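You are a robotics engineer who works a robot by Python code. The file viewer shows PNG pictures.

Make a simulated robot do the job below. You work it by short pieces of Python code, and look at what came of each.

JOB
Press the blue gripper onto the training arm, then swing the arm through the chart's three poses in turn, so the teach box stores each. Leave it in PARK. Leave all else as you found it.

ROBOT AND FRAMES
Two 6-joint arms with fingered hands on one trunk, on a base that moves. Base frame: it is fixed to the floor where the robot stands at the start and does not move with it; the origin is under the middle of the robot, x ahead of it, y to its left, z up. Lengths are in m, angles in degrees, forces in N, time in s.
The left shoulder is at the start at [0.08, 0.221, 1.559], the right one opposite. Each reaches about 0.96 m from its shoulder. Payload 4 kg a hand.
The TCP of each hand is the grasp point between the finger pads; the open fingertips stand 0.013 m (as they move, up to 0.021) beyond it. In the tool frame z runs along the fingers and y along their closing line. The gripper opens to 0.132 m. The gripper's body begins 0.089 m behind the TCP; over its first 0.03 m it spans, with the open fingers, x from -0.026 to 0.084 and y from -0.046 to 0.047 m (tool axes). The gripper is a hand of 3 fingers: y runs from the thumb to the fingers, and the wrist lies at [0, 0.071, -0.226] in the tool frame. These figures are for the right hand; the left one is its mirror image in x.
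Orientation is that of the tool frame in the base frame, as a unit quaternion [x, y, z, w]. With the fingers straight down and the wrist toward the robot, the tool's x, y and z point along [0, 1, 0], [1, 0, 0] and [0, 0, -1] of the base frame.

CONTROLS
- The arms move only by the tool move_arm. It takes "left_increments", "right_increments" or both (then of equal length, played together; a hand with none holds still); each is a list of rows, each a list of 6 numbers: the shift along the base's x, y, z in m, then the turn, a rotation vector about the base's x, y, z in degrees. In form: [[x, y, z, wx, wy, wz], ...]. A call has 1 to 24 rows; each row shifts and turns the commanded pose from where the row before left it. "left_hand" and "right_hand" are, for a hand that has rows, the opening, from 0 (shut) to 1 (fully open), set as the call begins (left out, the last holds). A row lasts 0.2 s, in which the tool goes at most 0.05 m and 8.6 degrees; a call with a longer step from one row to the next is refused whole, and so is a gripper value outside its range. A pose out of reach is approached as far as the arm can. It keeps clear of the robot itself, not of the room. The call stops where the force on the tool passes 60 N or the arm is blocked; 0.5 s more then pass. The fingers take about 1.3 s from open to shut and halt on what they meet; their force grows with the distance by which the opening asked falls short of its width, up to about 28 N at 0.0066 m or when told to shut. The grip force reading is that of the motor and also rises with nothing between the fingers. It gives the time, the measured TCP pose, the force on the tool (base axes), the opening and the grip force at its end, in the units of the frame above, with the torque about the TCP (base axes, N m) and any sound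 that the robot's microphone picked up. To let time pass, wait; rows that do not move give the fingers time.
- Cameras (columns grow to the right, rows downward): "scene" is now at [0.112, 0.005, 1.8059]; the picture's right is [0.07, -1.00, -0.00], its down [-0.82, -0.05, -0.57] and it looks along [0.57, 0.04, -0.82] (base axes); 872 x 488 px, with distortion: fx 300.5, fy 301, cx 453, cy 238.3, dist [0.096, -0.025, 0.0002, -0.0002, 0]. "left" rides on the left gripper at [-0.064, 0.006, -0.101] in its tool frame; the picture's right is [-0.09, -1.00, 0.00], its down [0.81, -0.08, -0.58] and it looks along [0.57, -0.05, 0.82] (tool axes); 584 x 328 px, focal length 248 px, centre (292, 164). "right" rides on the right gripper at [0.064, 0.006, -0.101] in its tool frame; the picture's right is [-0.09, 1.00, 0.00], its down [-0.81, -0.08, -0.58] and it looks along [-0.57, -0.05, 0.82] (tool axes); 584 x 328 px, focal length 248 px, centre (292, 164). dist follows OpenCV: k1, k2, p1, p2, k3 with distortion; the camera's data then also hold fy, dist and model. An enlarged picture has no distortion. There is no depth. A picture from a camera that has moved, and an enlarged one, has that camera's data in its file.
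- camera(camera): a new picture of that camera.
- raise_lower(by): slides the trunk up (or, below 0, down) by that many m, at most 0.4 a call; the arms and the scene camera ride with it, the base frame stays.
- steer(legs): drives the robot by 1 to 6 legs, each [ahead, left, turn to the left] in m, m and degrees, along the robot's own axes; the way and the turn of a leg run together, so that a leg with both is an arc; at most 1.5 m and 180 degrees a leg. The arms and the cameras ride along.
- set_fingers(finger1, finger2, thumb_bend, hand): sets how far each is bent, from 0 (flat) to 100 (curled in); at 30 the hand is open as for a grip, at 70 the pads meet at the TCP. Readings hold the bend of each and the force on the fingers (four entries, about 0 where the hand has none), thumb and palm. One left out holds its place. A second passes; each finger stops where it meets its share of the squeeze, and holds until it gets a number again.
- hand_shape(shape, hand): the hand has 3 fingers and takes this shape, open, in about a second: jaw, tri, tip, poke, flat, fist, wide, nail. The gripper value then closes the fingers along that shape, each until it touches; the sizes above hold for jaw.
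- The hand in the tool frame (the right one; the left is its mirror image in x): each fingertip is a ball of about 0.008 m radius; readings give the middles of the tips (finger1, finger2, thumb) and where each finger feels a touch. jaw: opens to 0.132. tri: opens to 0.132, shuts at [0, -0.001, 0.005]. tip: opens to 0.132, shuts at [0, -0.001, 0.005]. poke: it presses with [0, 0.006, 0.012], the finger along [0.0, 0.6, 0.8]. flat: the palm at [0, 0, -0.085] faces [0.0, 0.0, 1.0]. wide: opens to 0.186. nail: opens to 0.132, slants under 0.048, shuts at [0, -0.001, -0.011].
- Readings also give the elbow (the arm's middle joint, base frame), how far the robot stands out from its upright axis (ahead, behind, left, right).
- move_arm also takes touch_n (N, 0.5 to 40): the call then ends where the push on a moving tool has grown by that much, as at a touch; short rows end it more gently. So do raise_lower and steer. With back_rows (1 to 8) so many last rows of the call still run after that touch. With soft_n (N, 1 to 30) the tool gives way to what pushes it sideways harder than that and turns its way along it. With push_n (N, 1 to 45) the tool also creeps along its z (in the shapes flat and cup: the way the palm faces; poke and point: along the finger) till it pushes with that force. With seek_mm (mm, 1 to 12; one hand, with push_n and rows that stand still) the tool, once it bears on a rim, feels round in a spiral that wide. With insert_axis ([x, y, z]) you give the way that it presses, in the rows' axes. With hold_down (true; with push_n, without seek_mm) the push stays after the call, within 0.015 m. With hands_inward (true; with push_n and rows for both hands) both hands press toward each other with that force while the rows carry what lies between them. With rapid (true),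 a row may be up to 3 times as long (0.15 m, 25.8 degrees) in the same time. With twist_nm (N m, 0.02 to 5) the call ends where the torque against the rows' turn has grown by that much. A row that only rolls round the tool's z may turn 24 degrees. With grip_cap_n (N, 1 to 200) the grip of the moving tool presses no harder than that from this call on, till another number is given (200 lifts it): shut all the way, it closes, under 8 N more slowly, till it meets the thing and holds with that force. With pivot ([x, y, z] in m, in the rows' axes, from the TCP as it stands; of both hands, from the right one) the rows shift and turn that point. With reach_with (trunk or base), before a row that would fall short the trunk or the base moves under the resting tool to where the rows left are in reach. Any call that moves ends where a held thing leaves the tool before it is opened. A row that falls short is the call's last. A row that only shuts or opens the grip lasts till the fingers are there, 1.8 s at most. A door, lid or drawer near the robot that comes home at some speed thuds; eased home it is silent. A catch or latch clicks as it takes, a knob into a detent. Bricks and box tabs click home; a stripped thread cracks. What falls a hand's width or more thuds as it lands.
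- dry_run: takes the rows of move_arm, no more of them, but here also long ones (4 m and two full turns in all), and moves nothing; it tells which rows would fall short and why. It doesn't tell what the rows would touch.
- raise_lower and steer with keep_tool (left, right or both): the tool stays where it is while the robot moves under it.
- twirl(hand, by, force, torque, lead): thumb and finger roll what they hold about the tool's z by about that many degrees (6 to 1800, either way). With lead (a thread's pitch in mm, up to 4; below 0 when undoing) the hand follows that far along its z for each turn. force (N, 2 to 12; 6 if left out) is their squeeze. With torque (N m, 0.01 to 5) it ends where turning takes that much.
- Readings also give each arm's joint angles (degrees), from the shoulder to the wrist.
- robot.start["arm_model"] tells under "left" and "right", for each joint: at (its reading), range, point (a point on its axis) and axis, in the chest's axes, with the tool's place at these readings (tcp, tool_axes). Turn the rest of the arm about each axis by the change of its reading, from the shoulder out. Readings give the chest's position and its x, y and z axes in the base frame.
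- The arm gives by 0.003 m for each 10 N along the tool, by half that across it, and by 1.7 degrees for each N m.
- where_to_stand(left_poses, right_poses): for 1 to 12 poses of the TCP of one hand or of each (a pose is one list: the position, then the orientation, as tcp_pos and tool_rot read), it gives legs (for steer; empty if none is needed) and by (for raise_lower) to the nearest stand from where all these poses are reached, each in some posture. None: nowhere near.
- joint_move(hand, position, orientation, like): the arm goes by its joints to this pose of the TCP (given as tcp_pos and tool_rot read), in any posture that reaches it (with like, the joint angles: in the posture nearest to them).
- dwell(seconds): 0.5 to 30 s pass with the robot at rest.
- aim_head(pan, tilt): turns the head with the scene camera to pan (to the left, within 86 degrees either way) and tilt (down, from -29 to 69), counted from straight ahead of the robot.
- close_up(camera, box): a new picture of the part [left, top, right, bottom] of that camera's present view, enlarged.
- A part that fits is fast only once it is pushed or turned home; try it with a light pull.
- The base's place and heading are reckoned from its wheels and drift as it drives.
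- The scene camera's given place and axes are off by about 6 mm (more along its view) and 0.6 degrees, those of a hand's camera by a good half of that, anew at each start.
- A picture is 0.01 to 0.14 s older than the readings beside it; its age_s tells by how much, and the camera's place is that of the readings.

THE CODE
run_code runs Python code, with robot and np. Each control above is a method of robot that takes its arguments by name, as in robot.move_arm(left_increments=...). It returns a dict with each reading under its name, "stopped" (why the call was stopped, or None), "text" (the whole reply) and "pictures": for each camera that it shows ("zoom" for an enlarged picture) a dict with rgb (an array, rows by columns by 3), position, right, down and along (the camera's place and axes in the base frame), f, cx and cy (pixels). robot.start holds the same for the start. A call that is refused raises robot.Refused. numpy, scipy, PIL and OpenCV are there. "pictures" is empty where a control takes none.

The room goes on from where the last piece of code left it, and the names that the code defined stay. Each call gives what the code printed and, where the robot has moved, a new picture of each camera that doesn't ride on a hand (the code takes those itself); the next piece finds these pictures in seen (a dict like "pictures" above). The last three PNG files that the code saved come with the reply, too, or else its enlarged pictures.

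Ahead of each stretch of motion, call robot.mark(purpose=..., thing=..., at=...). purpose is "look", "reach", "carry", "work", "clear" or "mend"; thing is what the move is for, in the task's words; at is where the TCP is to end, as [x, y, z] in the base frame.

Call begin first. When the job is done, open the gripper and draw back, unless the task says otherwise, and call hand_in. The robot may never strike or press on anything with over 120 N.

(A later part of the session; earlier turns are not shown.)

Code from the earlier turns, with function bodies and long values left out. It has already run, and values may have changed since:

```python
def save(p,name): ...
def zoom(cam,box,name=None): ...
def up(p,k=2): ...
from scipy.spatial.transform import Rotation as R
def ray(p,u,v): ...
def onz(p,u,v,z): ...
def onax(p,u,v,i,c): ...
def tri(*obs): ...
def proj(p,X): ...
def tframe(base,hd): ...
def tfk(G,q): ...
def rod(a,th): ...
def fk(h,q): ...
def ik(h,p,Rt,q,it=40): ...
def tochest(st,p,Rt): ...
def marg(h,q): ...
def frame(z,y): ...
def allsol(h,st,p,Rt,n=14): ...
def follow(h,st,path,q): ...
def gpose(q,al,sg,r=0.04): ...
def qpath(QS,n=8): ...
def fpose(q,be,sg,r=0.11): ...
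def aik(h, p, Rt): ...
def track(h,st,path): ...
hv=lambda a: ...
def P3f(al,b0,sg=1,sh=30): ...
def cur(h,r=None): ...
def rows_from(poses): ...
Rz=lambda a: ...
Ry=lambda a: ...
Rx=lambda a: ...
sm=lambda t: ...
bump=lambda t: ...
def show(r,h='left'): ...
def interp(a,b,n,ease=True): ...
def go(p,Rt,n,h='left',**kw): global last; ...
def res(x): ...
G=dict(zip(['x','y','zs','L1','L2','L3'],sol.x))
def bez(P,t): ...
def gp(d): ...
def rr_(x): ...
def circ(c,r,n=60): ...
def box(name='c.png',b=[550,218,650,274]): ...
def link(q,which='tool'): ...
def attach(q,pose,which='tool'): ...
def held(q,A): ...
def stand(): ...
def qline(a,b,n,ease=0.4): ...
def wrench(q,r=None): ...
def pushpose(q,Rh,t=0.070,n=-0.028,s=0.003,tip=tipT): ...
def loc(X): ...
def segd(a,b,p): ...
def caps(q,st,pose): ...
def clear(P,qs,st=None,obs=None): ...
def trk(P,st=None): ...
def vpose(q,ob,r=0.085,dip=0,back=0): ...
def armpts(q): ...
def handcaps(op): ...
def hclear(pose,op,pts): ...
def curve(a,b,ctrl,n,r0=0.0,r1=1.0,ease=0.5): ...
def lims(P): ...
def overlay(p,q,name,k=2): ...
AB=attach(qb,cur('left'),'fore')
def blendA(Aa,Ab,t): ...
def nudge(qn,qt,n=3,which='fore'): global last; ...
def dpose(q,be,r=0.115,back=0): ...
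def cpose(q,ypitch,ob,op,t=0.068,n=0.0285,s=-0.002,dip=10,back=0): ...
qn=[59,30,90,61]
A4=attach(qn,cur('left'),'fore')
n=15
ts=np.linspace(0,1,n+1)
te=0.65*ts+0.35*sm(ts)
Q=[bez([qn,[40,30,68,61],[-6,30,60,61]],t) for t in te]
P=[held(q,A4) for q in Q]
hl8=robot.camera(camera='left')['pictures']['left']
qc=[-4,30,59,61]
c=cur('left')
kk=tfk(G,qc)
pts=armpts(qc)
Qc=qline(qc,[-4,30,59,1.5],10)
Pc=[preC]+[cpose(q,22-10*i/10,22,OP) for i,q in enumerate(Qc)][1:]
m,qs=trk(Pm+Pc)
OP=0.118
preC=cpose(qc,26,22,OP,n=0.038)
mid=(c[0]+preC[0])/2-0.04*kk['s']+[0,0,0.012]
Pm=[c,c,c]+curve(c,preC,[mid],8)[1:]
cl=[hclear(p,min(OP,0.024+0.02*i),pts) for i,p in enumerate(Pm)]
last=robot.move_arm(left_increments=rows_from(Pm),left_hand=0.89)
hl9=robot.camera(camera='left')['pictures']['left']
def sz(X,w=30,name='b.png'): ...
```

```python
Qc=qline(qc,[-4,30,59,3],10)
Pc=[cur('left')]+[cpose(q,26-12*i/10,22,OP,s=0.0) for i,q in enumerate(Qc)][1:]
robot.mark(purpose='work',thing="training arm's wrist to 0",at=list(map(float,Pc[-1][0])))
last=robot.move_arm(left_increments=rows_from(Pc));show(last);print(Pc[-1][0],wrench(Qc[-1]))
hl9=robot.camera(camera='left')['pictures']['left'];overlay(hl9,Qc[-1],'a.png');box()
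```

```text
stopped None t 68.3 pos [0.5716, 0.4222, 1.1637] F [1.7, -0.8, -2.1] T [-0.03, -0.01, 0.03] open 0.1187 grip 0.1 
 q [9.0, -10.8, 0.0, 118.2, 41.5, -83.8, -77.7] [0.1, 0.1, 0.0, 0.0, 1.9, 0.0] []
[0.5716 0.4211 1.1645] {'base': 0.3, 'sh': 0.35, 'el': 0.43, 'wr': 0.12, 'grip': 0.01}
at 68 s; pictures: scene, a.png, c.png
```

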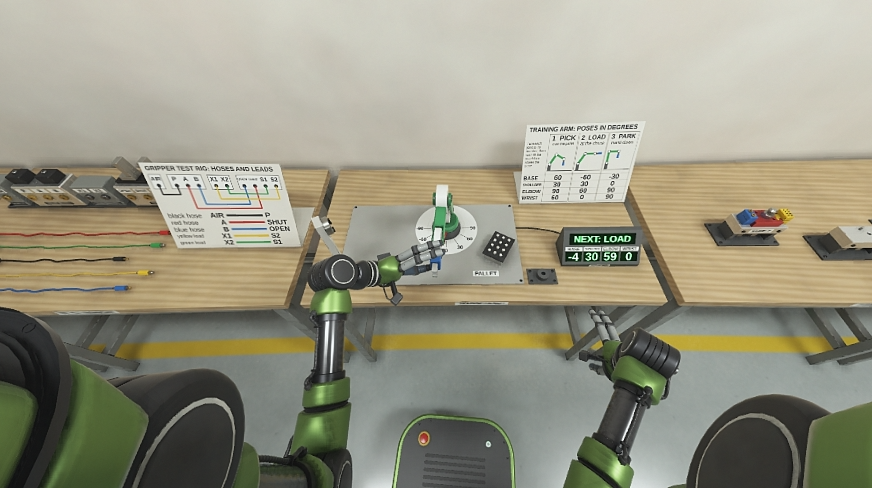

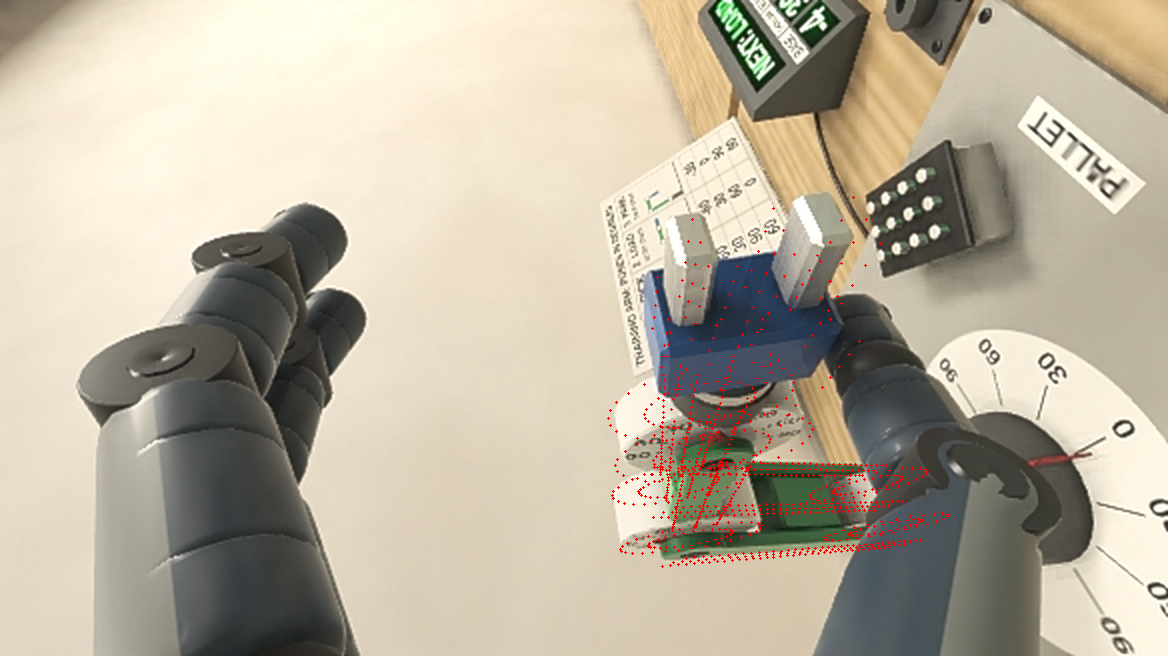

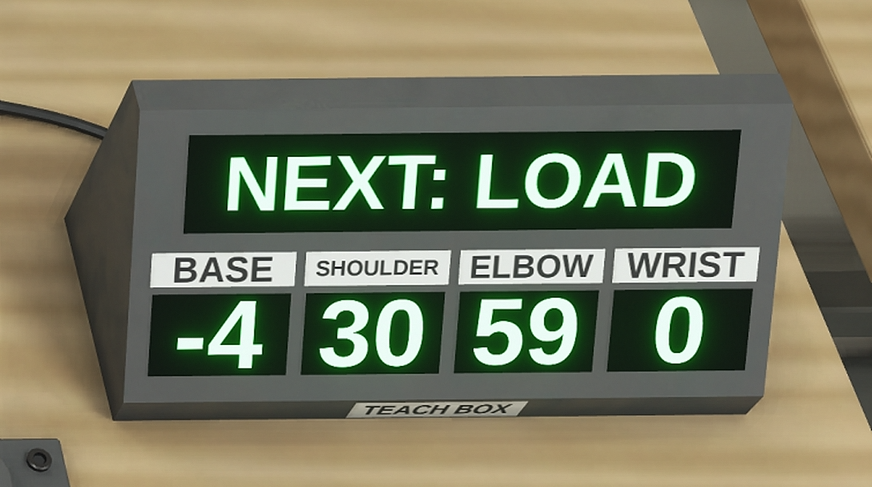

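```python
qd=[-4,30,59,0];c=cur('left');kk=tfk(G,qd);pts=armpts(qd)
for be,r in ((110,0.10),(113,0.10),(113,0.11),(116,0.10)):
    Qd=qpath([qd,[-60,30,60,0],[-30,0,90,0]],5);Pd=[dpose(q,be,r) for q in Qd];m,qs=trk(Pd)
    pre=dpose(qd,be,r,0.03);m2,_=trk([pre]*2)
    print(be,r,round(m),round(m2),clear(Pd,qs).min(),hclear(Pd[0],0.07,pts))
BE,RD=114,0.10
preD=dpose(qd,BE,RD,0.028)
Pm=curve(c,preD,[c[0]-0.03*kk['s']+[0,0,-0.022],c[0]-0.035*kk['s']-0.04*kk['f']+[0,0,0.01]],14,r0=0.05,r1=0.95)
print(lims(Pm),[hclear(p,OP,pts) for p in Pm]);m,qs=trk(Pm);print(m,qs[::2].round(),clear(Pm,qs).min())
print(robot.dry_run(left_increments=rows_from(Pm))['text'])
```

```text
110 0.1 4 1 0.053 (0.019, 0)
113 0.1 6 2 0.046 (0.019, 0)
113 0.11 5 2 0.039 (0.019, 0)
116 0.1 8 4 0.04 (0.019, 0)
(np.float64(0.015), np.float64(7.4)) [(0.004, 6), (0.007, 6), (0.008, 6), (0.013, 6), (0.021, 6), (0.03, 6), (0.038, 6), (0.042, 0), (0.04, 0), (0.037, 3), (0.036, 3), (0.038, 0), (0.039, 0), (0.04, 0), (0.043, 0)]
2.5169319953469085 [[   9.  -10.  117.   41.  -84.  -78.]
 [   8.  -10.  120.   35.  -86.  -76.]
 [   4.   -8.  124.   21.  -92.  -74.]
 [  -2.   -3.  126.    5. -100.  -72.]
 [ -11.    3.  124.  -13. -107.  -73.]
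 [ -18.   11.  117.  -30. -111.  -76.]
 [ -23.   17.  107.  -43. -112.  -79.]
 [ -26.   22.   99.  -50. -112.  -78.]] 0.157
every row is in reach
left fingertips at the last pose, as now bent (base frame): [[0.681, 0.362, 1.148], [0.704, 0.363, 1.157], [0.691, 0.497, 1.154]]
at 68 s; pictures: scene
```

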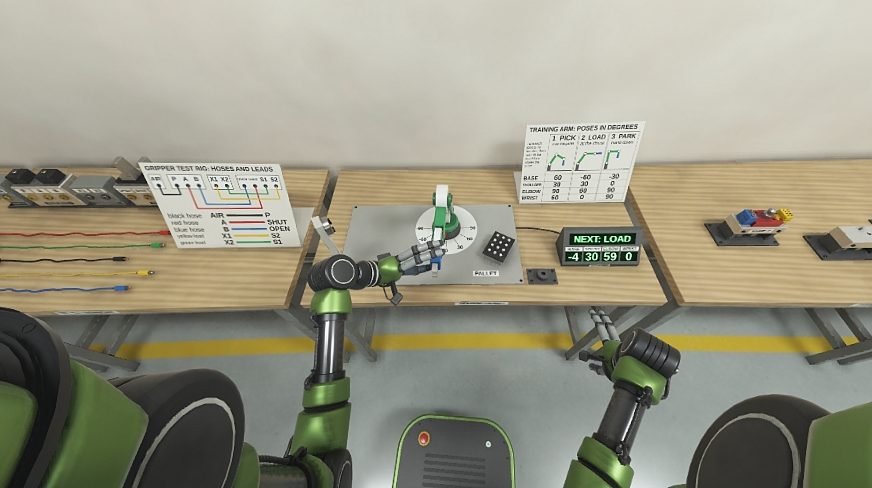

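```python
gD=dpose(qd,BE,RD)
robot.mark(purpose='reach',thing="training arm's forearm",at=list(map(float,gD[0])))
last=robot.move_arm(left_increments=rows_from(Pm));show(last);print(preD[0])
hl10=robot.camera(camera='left')['pictures']['left'];overlay(hl10,qd,'a.png');box()
```

```text
stopped None t 72.3 pos [0.6909, 0.4283, 1.1574] F [-0.2, -0.1, -1.1] T [0.02, -0.03, -0.02] open 0.1189 grip 0.0 
 q [-26.0, 21.4, 0.0, 99.5, -50.1, -112.4, -78.8] [0.0, 0.1, 0.1, 0.0, 0.0, 0.1] []
[0.6895 0.4286 1.1576]
at 72 s; pictures: scene, a.png, c.png
```

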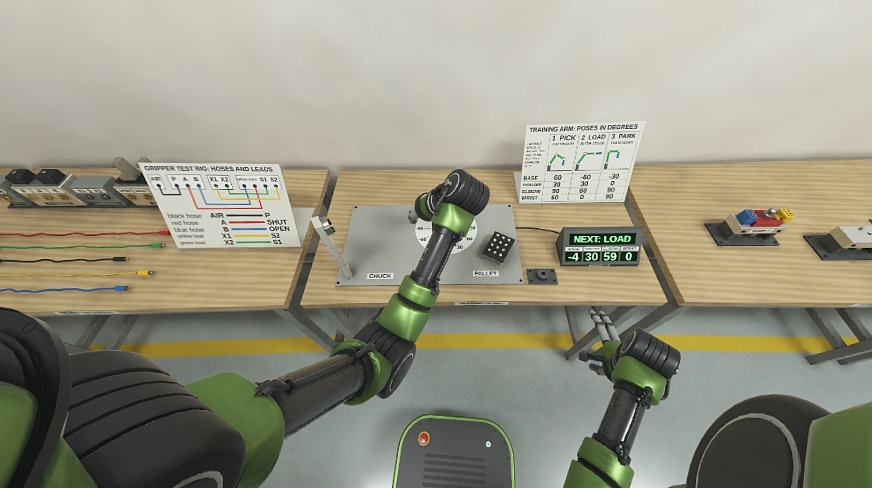

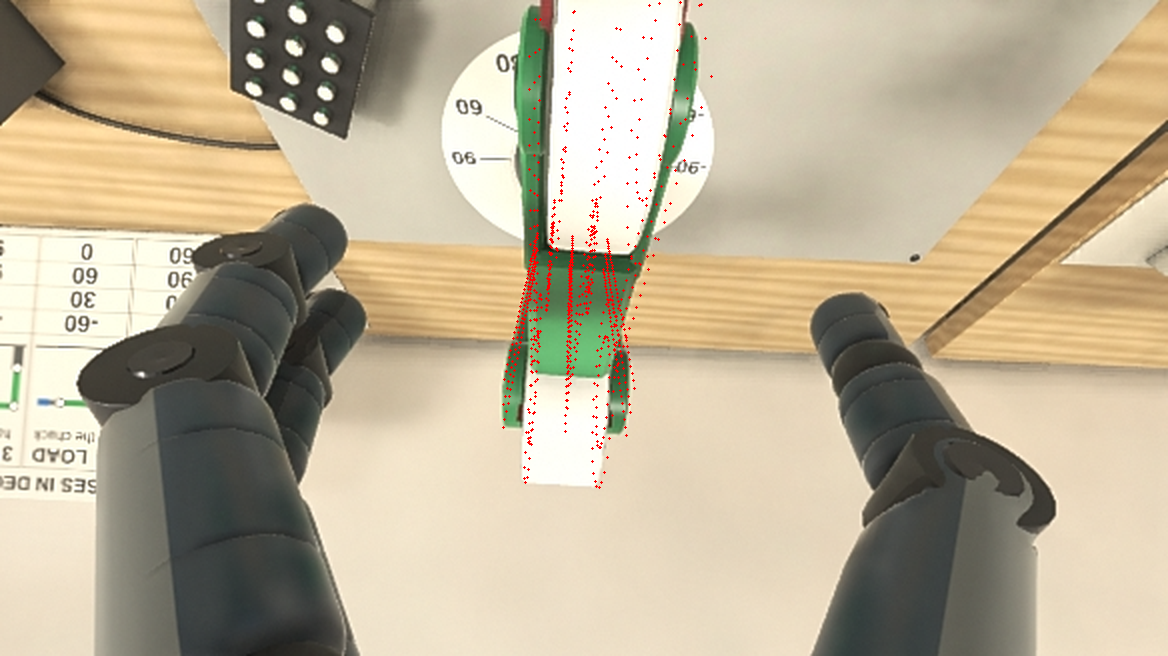

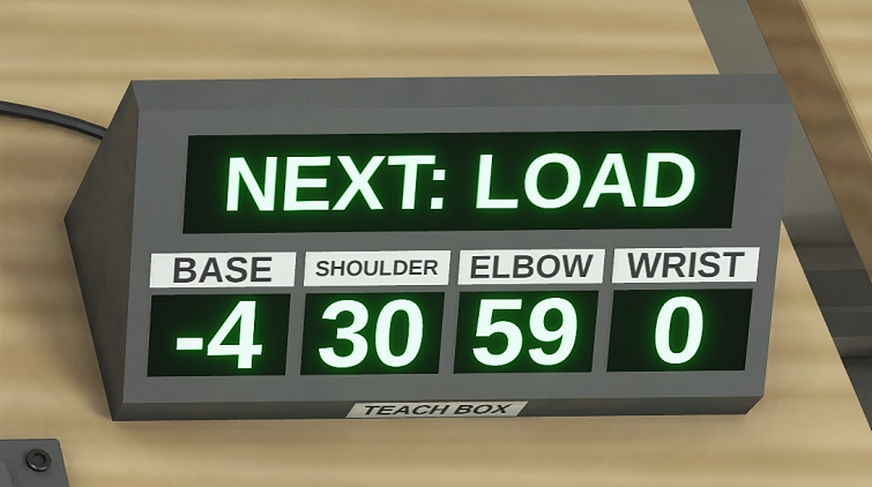

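```python
gD=(dpose(qd,BE,RD)[0]+0.0015*kk['s'],dpose(qd,BE,RD)[1])
go(*gD,4,left_hand=0.42)
last=robot.move_arm(left_increments=[[0]*6],left_hand=0.0);show(last);print(last['left_fingertips'])
AD=attach(qd,cur('left'),'fore');print(AD[0])
assert 0.026<last['left_opening']<0.037
Q=qline(qd,[-52,30,59.7,0],12);P=[held(q,AD) for q in Q];print(lims(P));m,qs=trk(P);print(m,clear(P,qs).min())
robot.mark(purpose='work',thing='training arm to LOAD',at=list(map(float,held([-60,30,60,0],AD)[0])))
last=robot.move_arm(left_increments=rows_from(P));show(last);print(wrench(Q[-1]),P[-1][0],last['left_fingertips'])
hl11=robot.camera(camera='left')['pictures']['left'];up(hl11).save('a.png');box();k2=tfk(G,Q[-1]);s8=sz(k2['W']+0.08*k2['t'],50)
```

```text
stopped None t 73.6 pos [0.6988, 0.4279, 1.1322] F [1.0, 0.2, 0.5] T [0.01, 0.03, 0.01] open 0.0547 grip 0.1 
 q [-25.6, 20.8, 0.0, 95.8, -48.8, -108.7, -75.6] [0.0, 0.1, 0.1, 0.0, 0.0, 0.0] []
stopped None t 75.4 pos [0.7001, 0.4278, 1.1321] F [2.1, 0.4, -0.1] T [-0.08, 0.0, -0.16] open 0.0286 grip 28.1 
 q [-25.5, 20.7, 0.0, 95.9, -48.6, -108.5, -75.7] [13.6, 13.0, 0.1, 0.0, 26.6, 0.1] []
[[-0.0122, 0.0228, 0.0056], [0.0122, 0.0224, 0.0053], [-0.0003, -0.0202, 0.0036]]
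[-0.0039  0.0009 -0.048 ]
(np.float64(0.016), np.float64(4.8))
6.722465132293166 0.054
stopped None t 78.3 pos [0.7627, 0.5687, 1.131] F [-1.1, -4.3, 0.0] T [-0.03, 0.05, -0.25] open 0.0287 grip 28.2 
 q [2.6, 19.1, 0.0, 98.0, -10.1, -72.7, -132.4] [14.5, 14.0, 0.0, 0.0, 26.5, 0.0] []
{'base': 0.46, 'sh': -0.4, 'el': -0.02, 'wr': -0.02, 'grip': -0.01} [0.7627 0.5709 1.1309] [[-0.0122, 0.0228, 0.0056], [0.0122, 0.0224, 0.0053], [-0.0003, -0.0202, 0.0036]]
at 78 s; pictures: scene, a.png, c.png, b.png
```

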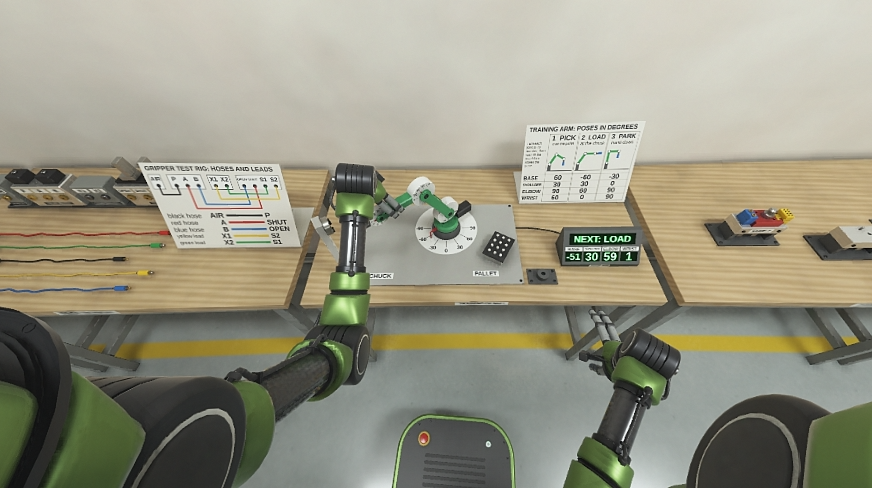

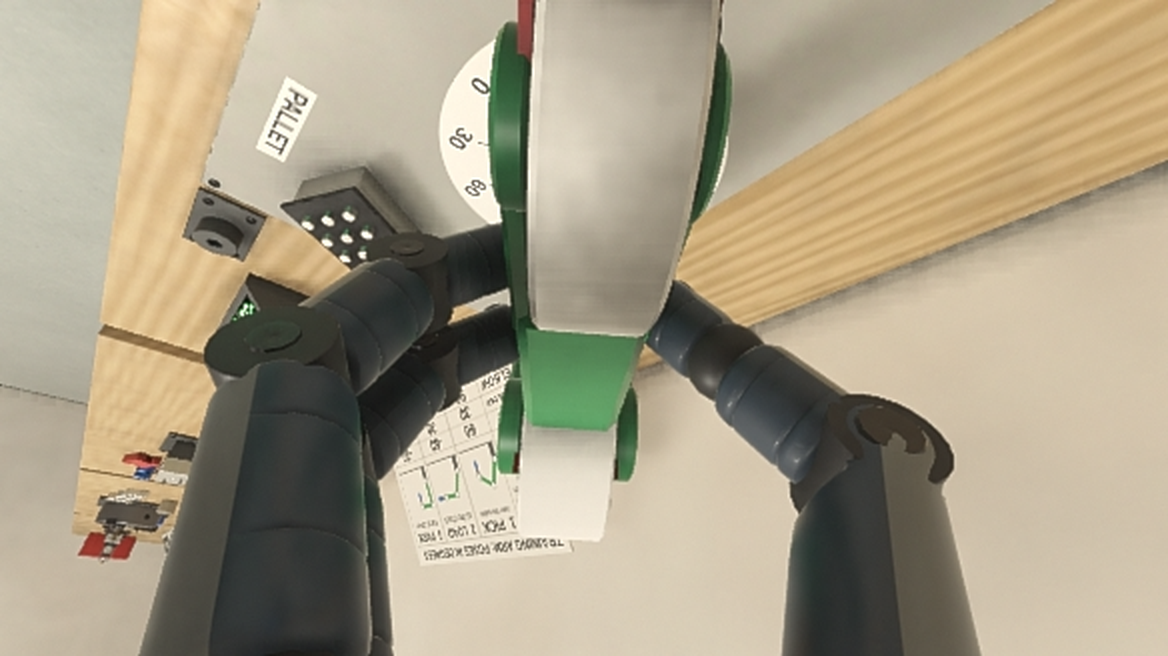

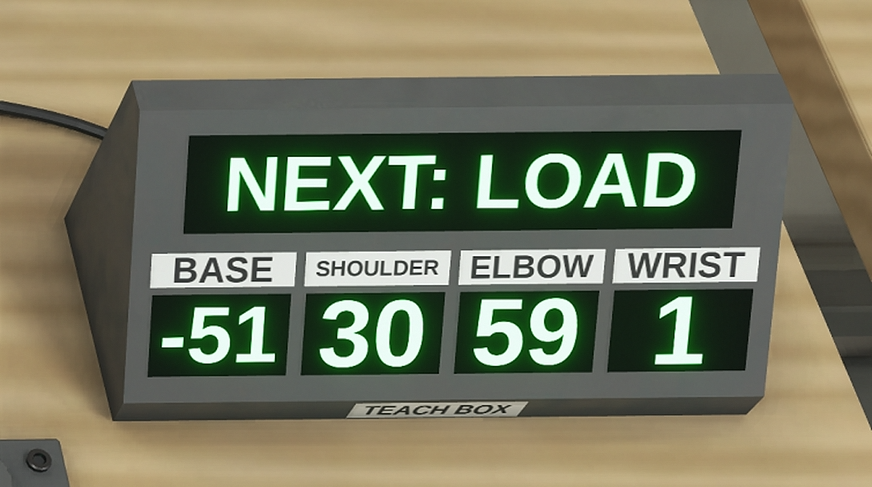

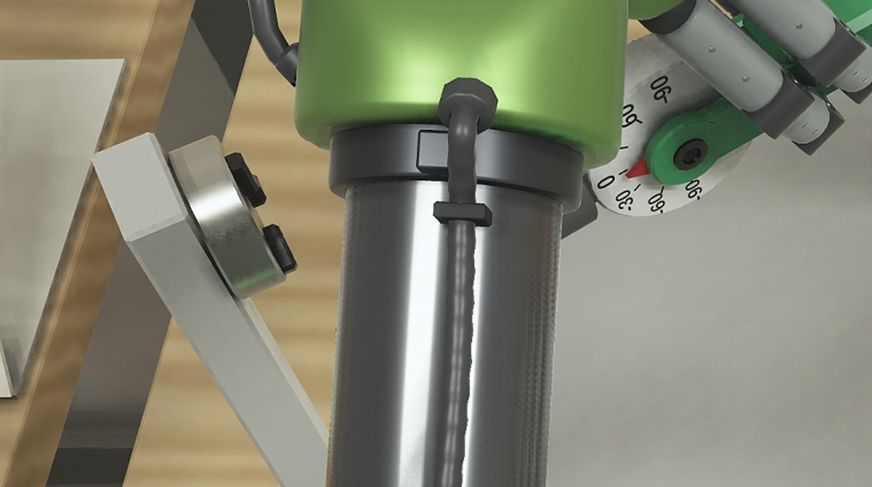

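```python
qn=[-51,30,59,1];A=attach(qn,cur('left'),'fore');P=[held(q,A) for q in qline(qn,[-60,30,60,1],5)]
last=robot.move_arm(left_increments=rows_from(P),touch_n=9);show(last);print(wrench([-60,30,60,1]))
last=robot.dwell(seconds=1.5);show(last);box();k2=tfk(G,[-60,30,60,0]);s8=sz(k2['W']+0.08*k2['t'],50)
```

```text
stopped None t 80.0 pos [0.7855, 0.5859, 1.1312] F [-0.5, -3.7, 0.7] T [0.01, 0.06, -0.19] open 0.029 grip 27.6 
 q [6.7, 23.3, 0.0, 91.3, 0.3, -68.8, -144.8] [14.4, 12.9, 0.0, 0.1, 25.0, 0.0] []
{'base': 0.28, 'sh': -0.62, 'el': -0.13, 'wr': -0.02, 'grip': -0.04}
stopped None t 81.5 pos [0.7855, 0.586, 1.1311] F [-0.6, -3.1, 0.4] T [0.02, 0.09, -0.19] open 0.029 grip 27.6 
 q [6.8, 23.2, 0.0, 91.3, 0.3, -68.8, -144.8] [14.1, 12.7, 0.0, 0.0, 25.3, 0.0] []
at 82 s; pictures: scene, c.png, b.png
```

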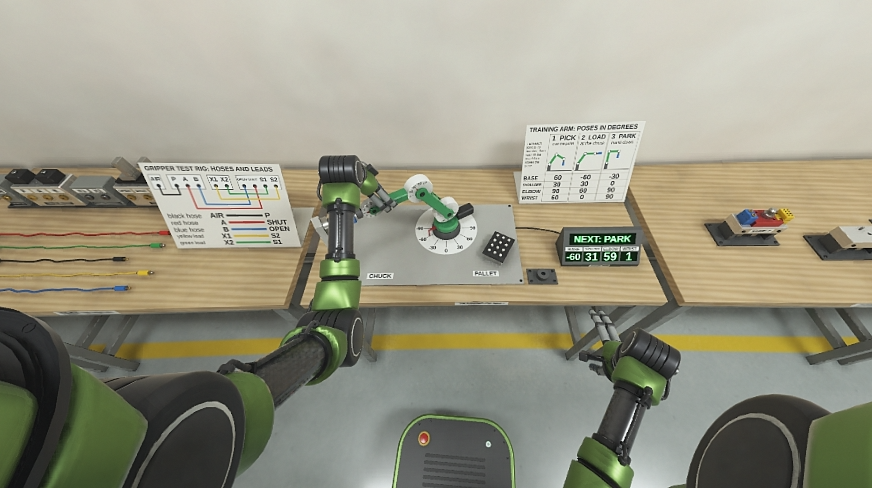

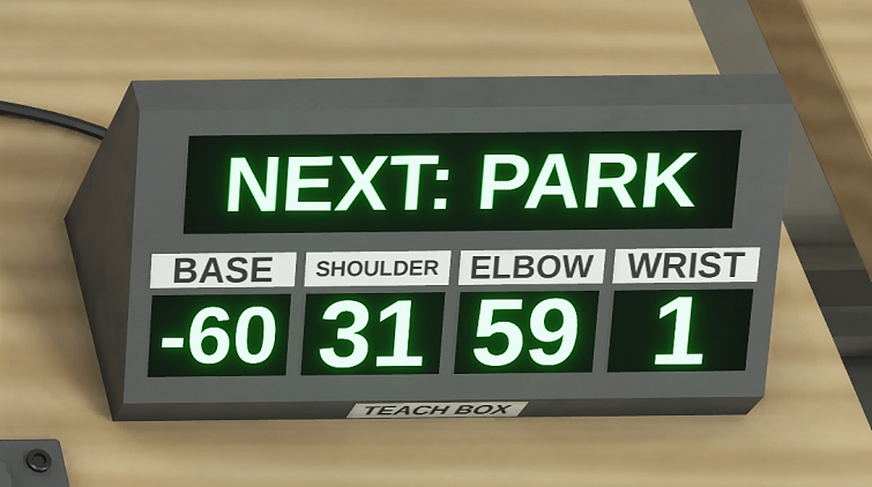

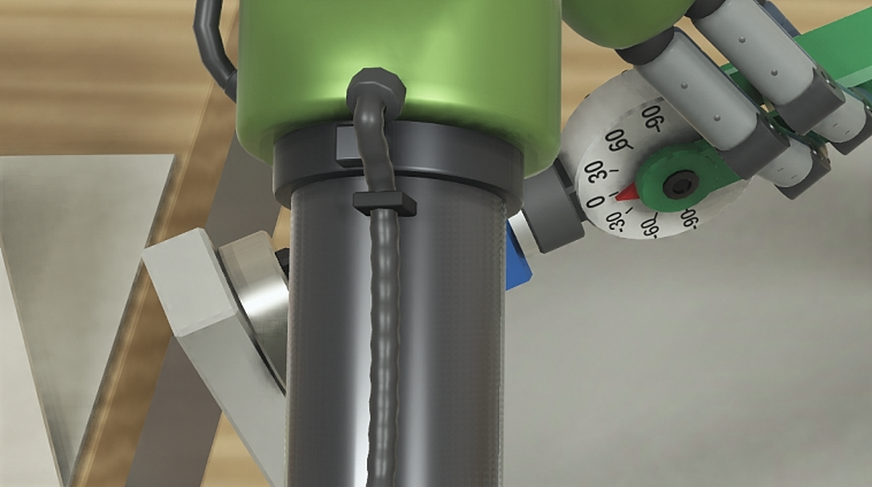

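```python
qn=[-60,30.6,59.3,1];A=attach(qn,cur('left'),'fore')
n=12;ts=np.linspace(0,1,n+1);te=0.6*ts+0.4*sm(ts)
Q=[bez([qn,[-44,16,74,1],[-30.5,0,90,1]],t) for t in te];P=[held(q,A) for q in Q];print(lims(P));m,qs=trk(P);print(m,clear(P,qs).min())
robot.mark(purpose='work',thing='training arm to PARK',at=list(map(float,P[-1][0])))
last=robot.move_arm(left_increments=rows_from(P));show(last);print(wrench(Q[-1]),P[-1][0],last['left_fingertips'])
hl11=robot.camera(camera='left')['pictures']['left'];up(hl11).save('a.png');box()
```

```text
(np.float64(0.012), np.float64(3.0))
27.399379856761357 0.045
stopped None t 84.4 pos [0.801, 0.4799, 1.1564] F [-9.8, 6.6, 5.3] T [-0.01, -0.04, -0.3] open 0.0281 grip 28.0 
 q [-11.9, 27.5, 0.0, 88.9, -32.6, -82.9, -102.6] [12.5, 14.8, 0.0, 0.0, 28.4, 0.0] []
{'base': -0.4, 'sh': 1.67, 'el': -0.44, 'wr': 0.35, 'grip': 0.04} [0.8041 0.4725 1.156 ] [[-0.0114, 0.0214, 0.0041], [0.0124, 0.0211, 0.004], [0.0002, -0.0188, 0.0032]]
at 84 s; pictures: scene, a.png, c.png
```

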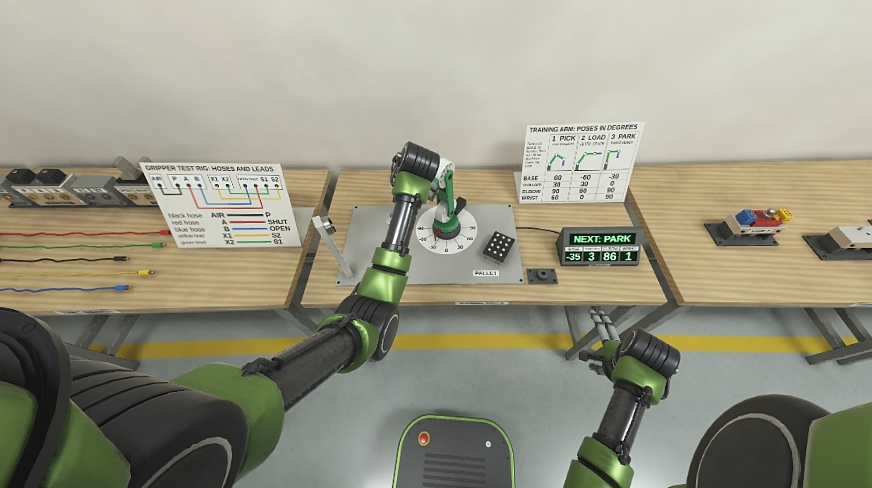

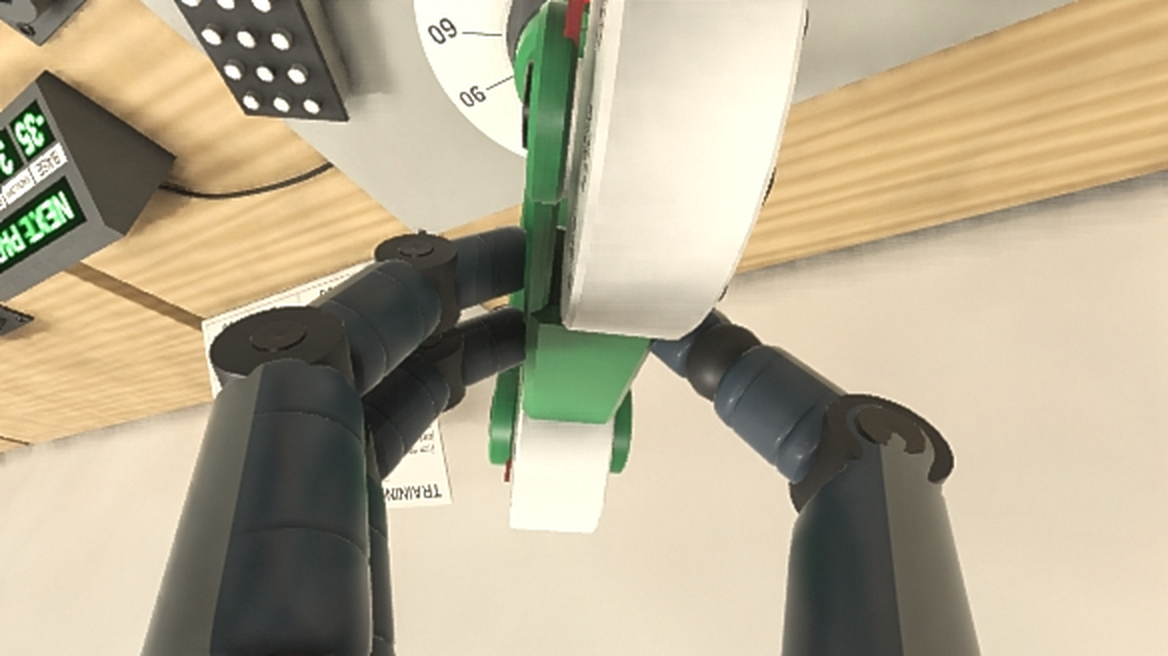

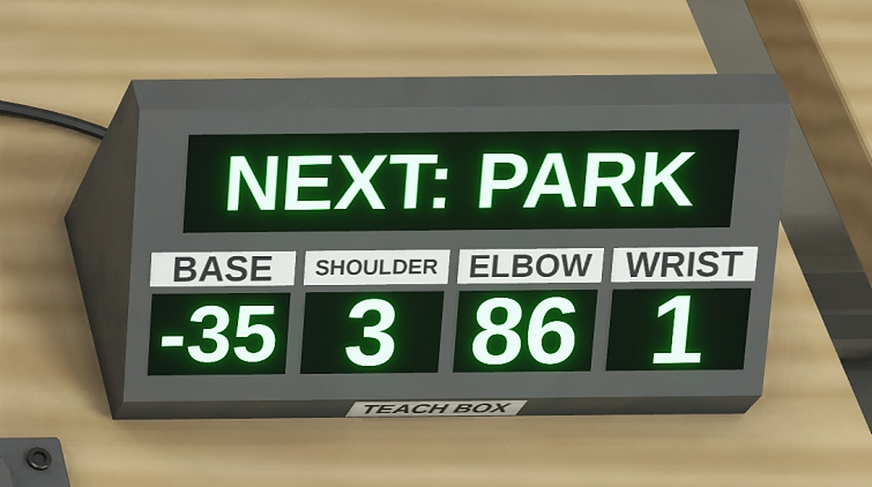

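```python
nudge([-35,3,86,1],[-30,0,90,1],4);box()
```

```text
stopped None t 85.7 pos [0.8045, 0.4673, 1.1553] F [-9.8, 6.6, 5.3] T [0.01, 0.0, -0.24] open 0.0281 grip 27.9 
 q [-14.0, 28.4, 0.0, 86.9, -36.1, -84.9, -95.8] [12.4, 14.2, 0.0, 0.1, 28.6, 0.1] []
{'base': -0.44, 'sh': 1.65, 'el': -0.45, 'wr': 0.34, 'grip': -0.0}
at 86 s; pictures: scene, c.png
```

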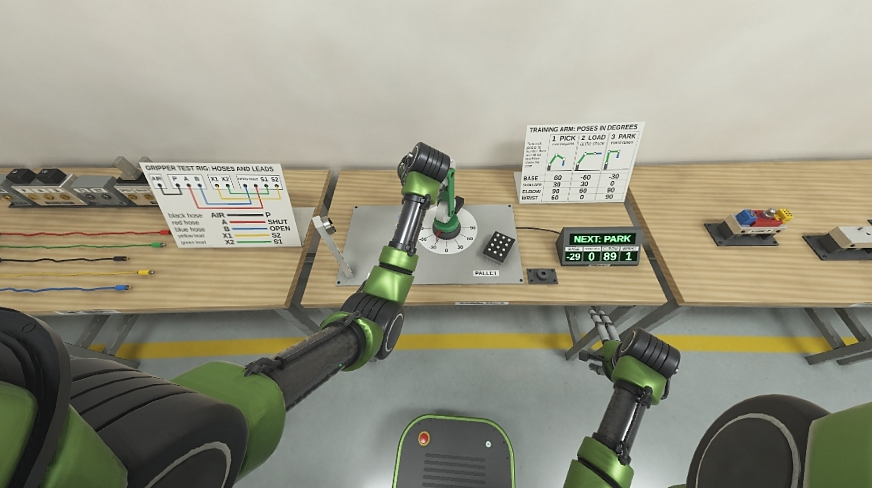

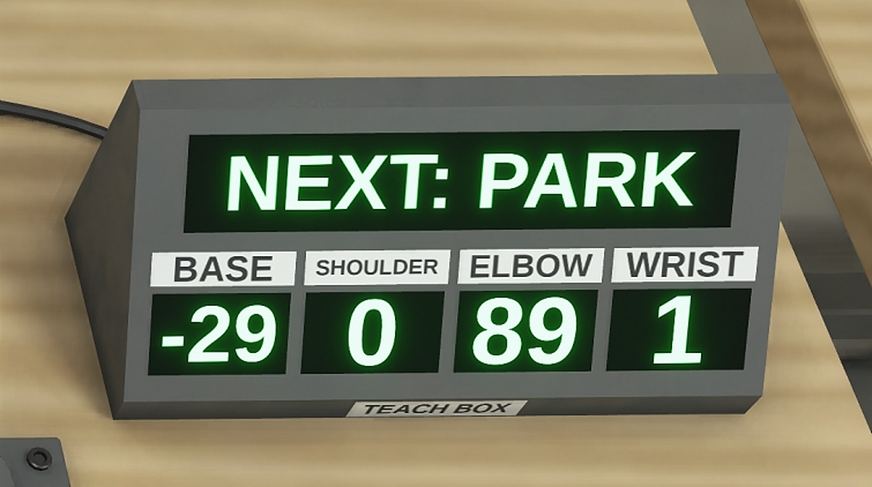

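```python
qe=[-29,0,89,1];c=cur('left');kk=tfk(G,qe);pts=armpts(qe)
def hp(ph,q): k=tfk(G,q);return frame(np.cos(np.radians(ph))*np.array([0,0,1.])+np.sin(np.radians(ph))*k['f'],k['s'])
preE=pushpose(qe,hp(208,qe),n=-0.040)
Pm=[c,c]+curve(c,preE,[c[0]+[0,0,0.06]+0.02*kk['f'],preE[0]+[0,0,0.035]-0.02*kk['f']],9)
print(lims(Pm),[hclear(p,min(0.06,0.028+0.02*i),pts) for i,p in enumerate(Pm)])
for pend_ in (255,268):
    Qe=qline(qe,[-29,0,89,87.5],14);Pe=[preE]+[pushpose(q,hp(208+(pend_-208)*(q[3]-1)/86.5,q),t=0.069+0.004*i/14) for i,q in enumerate(Qe)]
    m,qs=trk(Pm+Pe);print(pend_,m,qs[::3].round(),clear(Pm+Pe,qs).min(),[hclear(p,0.008,armpts(q)) for p,q in zip(Pe[1::2],Qe[::2])])
print(robot.dry_run(left_increments=rows_from(Pm[2:]+Pe[1:]))['text'])
```

```text
(np.float64(0.022), np.float64(0.4)) [(-0.004, 6), (0.006, 6), (0.012, 6), (0.012, 6), (0.017, 0), (0.021, 0), (0.021, 0), (0.026, 0), (0.033, 0), (0.029, 0), (0.023, 0), (0.018, 0)]
255 20.46717304141127 [[ -14.   29.   85.  -36.  -84.  -96.]
 [ -14.   29.   88.  -36.  -86.  -97.]
 [ -12.   25.  101.  -34.  -92. -104.]
 [  -9.   19.  113.  -32.  -94. -108.]
 [  -9.   16.  115.  -31.  -93. -108.]
 [  -8.   10.  116.  -30.  -85. -103.]
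 [  -6.    2.  117.  -28.  -70.  -94.]
 [  -5.   -5.  113.  -30.  -51.  -82.]
 [  -5.   -7.  105.  -40.  -34.  -64.]
 [  -5.   -6.   97.  -58.  -25.  -40.]] 0.083 [(0.0, 0), (0.0, 0), (0.0, 0), (0.0, 0), (0.0, 0), (0.0, 0), (0.0, 0), (-0.001, 3)]
268 20.46717304141127 [[ -14.   29.   85.  -36.  -84.  -96.]
 [ -14.   29.   88.  -36.  -86.  -97.]
 [ -12.   25.  101.  -34.  -92. -104.]
 [  -9.   19.  113.  -32.  -94. -108.]
 [  -9.   16.  115.  -31.  -93. -108.]
 [  -8.    9.  117.  -29.  -84. -102.]
 [  -6.   -1.  118.  -28.  -65.  -91.]
 [  -4.   -8.  112.  -33.  -41.  -74.]
 [  -4.   -9.  101.  -59.  -23.  -38.]
 [  -4.   -6.   89. -105.  -20.   15.]] 0.083 [(0.0, 0), (0.0, 0), (0.0, 0), (0.0, 0), (0.0, 0), (0.0, 0), (0.0, 0), (0.0, 0)]
every row is in reach
left fingertips at the last pose, as now bent (base frame): [[0.724, 0.491, 1.08], [0.725, 0.491, 1.104], [0.741, 0.528, 1.091]]
at 86 s; pictures: scene
```

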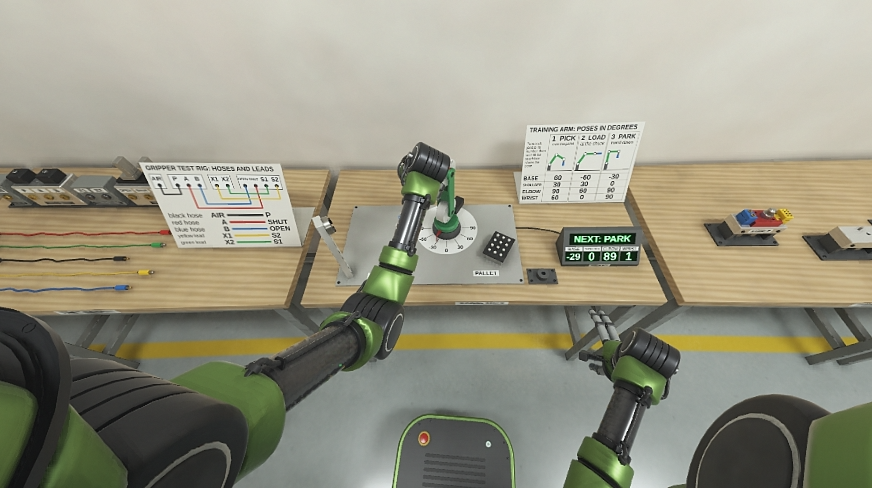

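```python
robot.mark(purpose='reach',thing="training arm's wrist",at=list(map(float,preE[0])))
last=robot.move_arm(left_increments=rows_from(Pm),left_hand=0.46);show(last);print(preE[0])
hl12=robot.camera(camera='left')['pictures']['left'];overlay(hl12,qe,'a.png');box()
```

```text
stopped None t 90.7 pos [0.7069, 0.5231, 1.2012] F [0.2, 0.8, 0.3] T [0.04, -0.03, 0.0] open 0.0612 grip 0.0 
 q [-9.3, 15.1, 0.0, 115.6, -32.1, -93.0, -107.4] [0.1, 0.0, 0.0, 0.0, 0.1, 0.0] []
[0.7037 0.5263 1.2032]
at 91 s; pictures: scene, a.png, c.png
```

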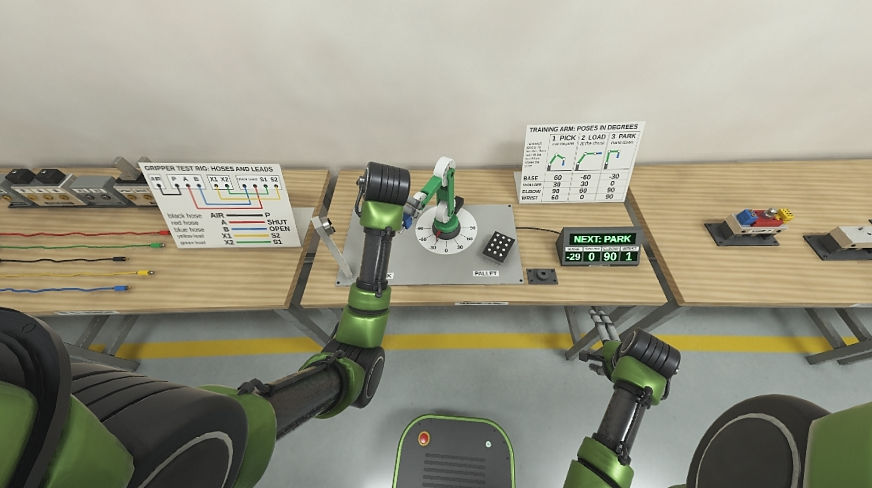

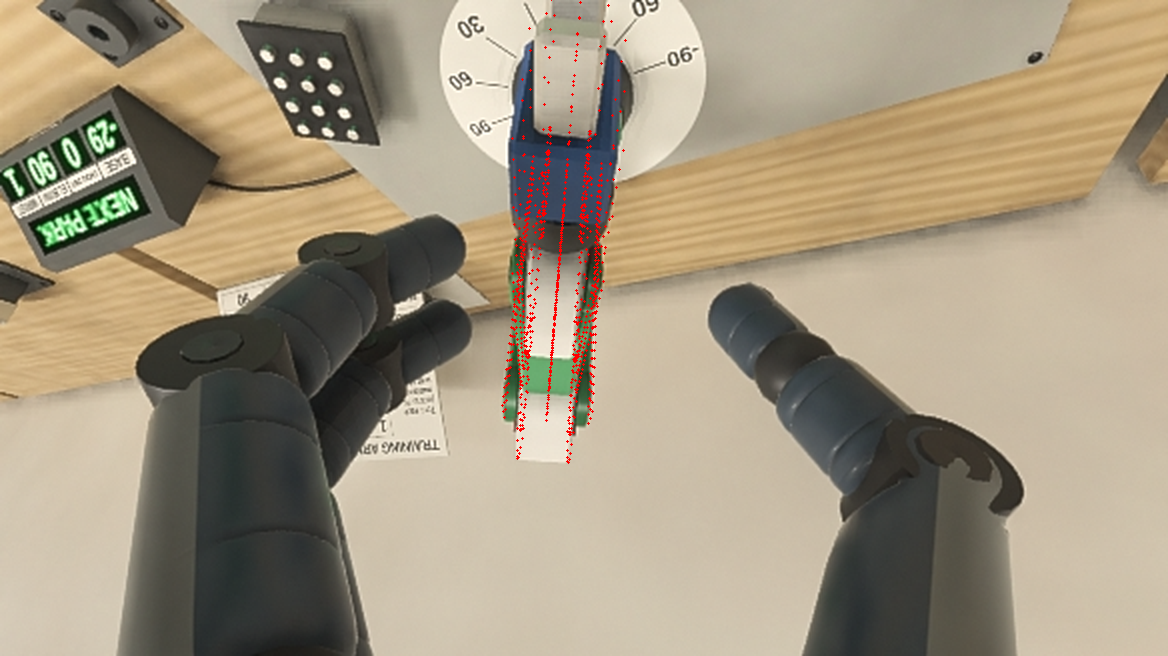

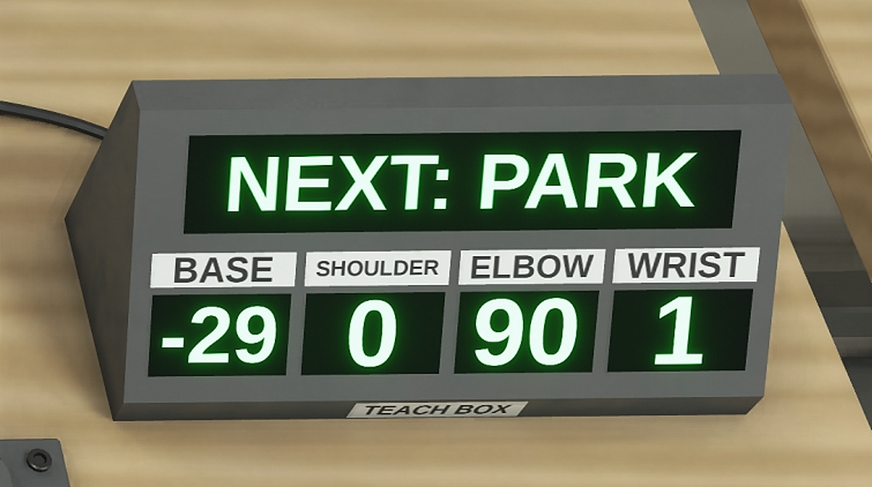

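```python
qe=[-29,0,89.6,1];c=cur('left')
Qe=qline(qe,[-29,0,89.6,85],14)
Pe=[c,interp(c,pushpose(qe,hp(208,qe),n=-0.036),2)[1],pushpose(qe,hp(208,qe),n=-0.036)]+[pushpose(q,hp(208+52*(q[3]-1)/84,q),t=0.069+0.004*i/14,n=-0.028-0.003*(i==0)) for i,q in enumerate(Qe)]
print(lims(Pe))
robot.mark(purpose='work',thing="training arm's wrist to 90 (PARK)",at=list(map(float,Pe[-1][0])))
last=robot.move_arm(left_increments=rows_from(Pe),left_hand=0.06);show(last);print(Pe[-1][0],wrench(Qe[-1]))
hl13=robot.camera(camera='left')['pictures']['left'];up(hl13).save('a.png');box()
```

```text
(np.float64(0.009), np.float64(4.4))
stopped None t 94.6 pos [0.7248, 0.5177, 1.0933] F [-0.7, 0.5, 1.3] T [-0.04, 0.0, -0.05] open 0.0074 grip 0.1 
 q [-4.1, -7.8, 0.0, 95.5, -75.1, -20.3, -19.4] [0.8, 1.8, 0.1, 0.1, 0.1, 0.0] []
[0.7256 0.5161 1.0942] {'base': -0.07, 'sh': -0.13, 'el': -0.28, 'wr': -0.08, 'grip': 0.02}
at 95 s; pictures: scene, a.png, c.png
```

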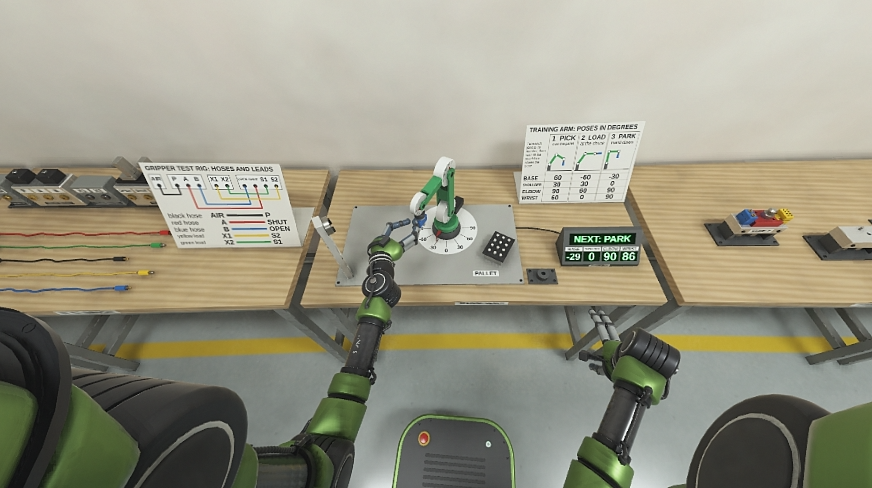

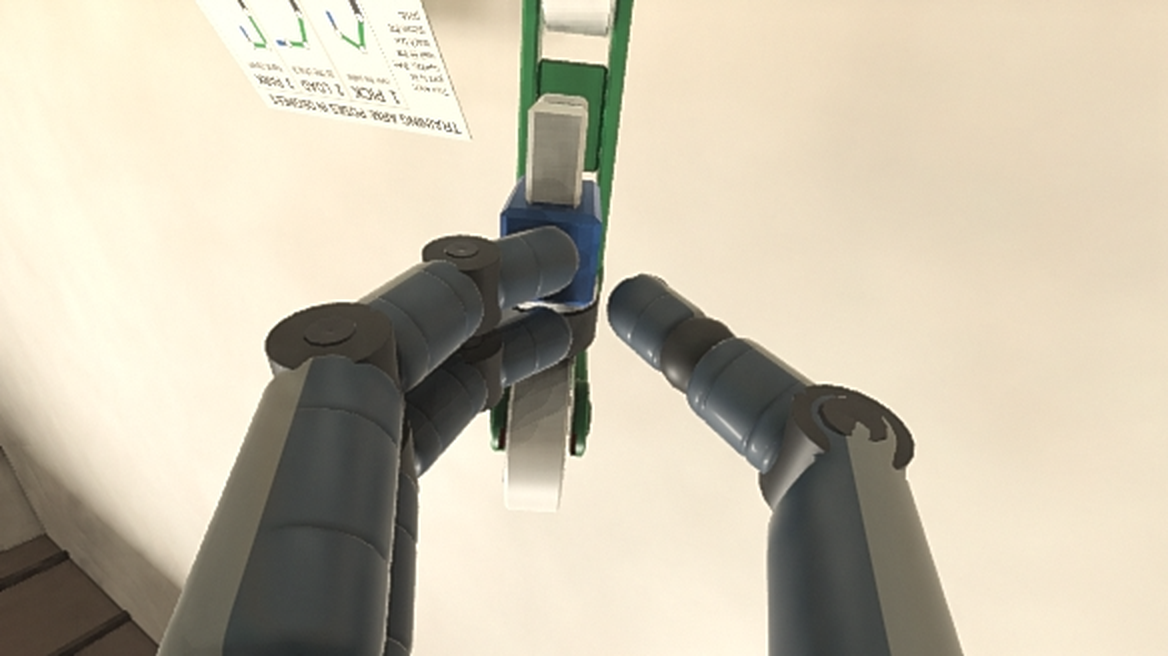

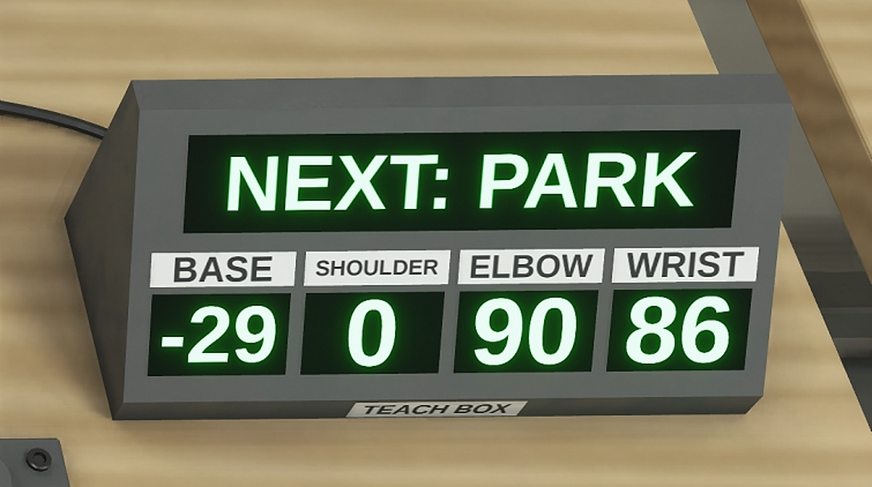

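```python
nudge([-29,0,89.6,86],[-29,0,89.6,89.8],3,'tool')
last=robot.dwell(seconds=1.5);show(last);box()
```

```text
stopped None t 95.8 pos [0.7293, 0.5144, 1.0893] F [-3.5, 0.7, -0.9] T [0.01, 0.0, -0.02] open 0.0072 grip 0.1 
 q [-4.3, -7.1, 0.0, 92.0, -90.6, -19.5, -1.5] [2.7, 0.2, 0.1, 0.0, 0.1, 0.0] []
{'base': 0.17, 'sh': 0.57, 'el': -0.05, 'wr': -0.19, 'grip': -0.0}
stopped None t 97.3 pos [0.7291, 0.5148, 1.0896] F [-3.5, 1.8, -0.8] T [0.03, 0.02, 0.0] open 0.0073 grip 0.0 
 q [-4.2, -7.1, 0.0, 92.0, -90.8, -19.5, -1.3] [2.8, 0.1, 0.0, 0.0, 0.0, 0.1] []
at 97 s; pictures: scene, c.png
```

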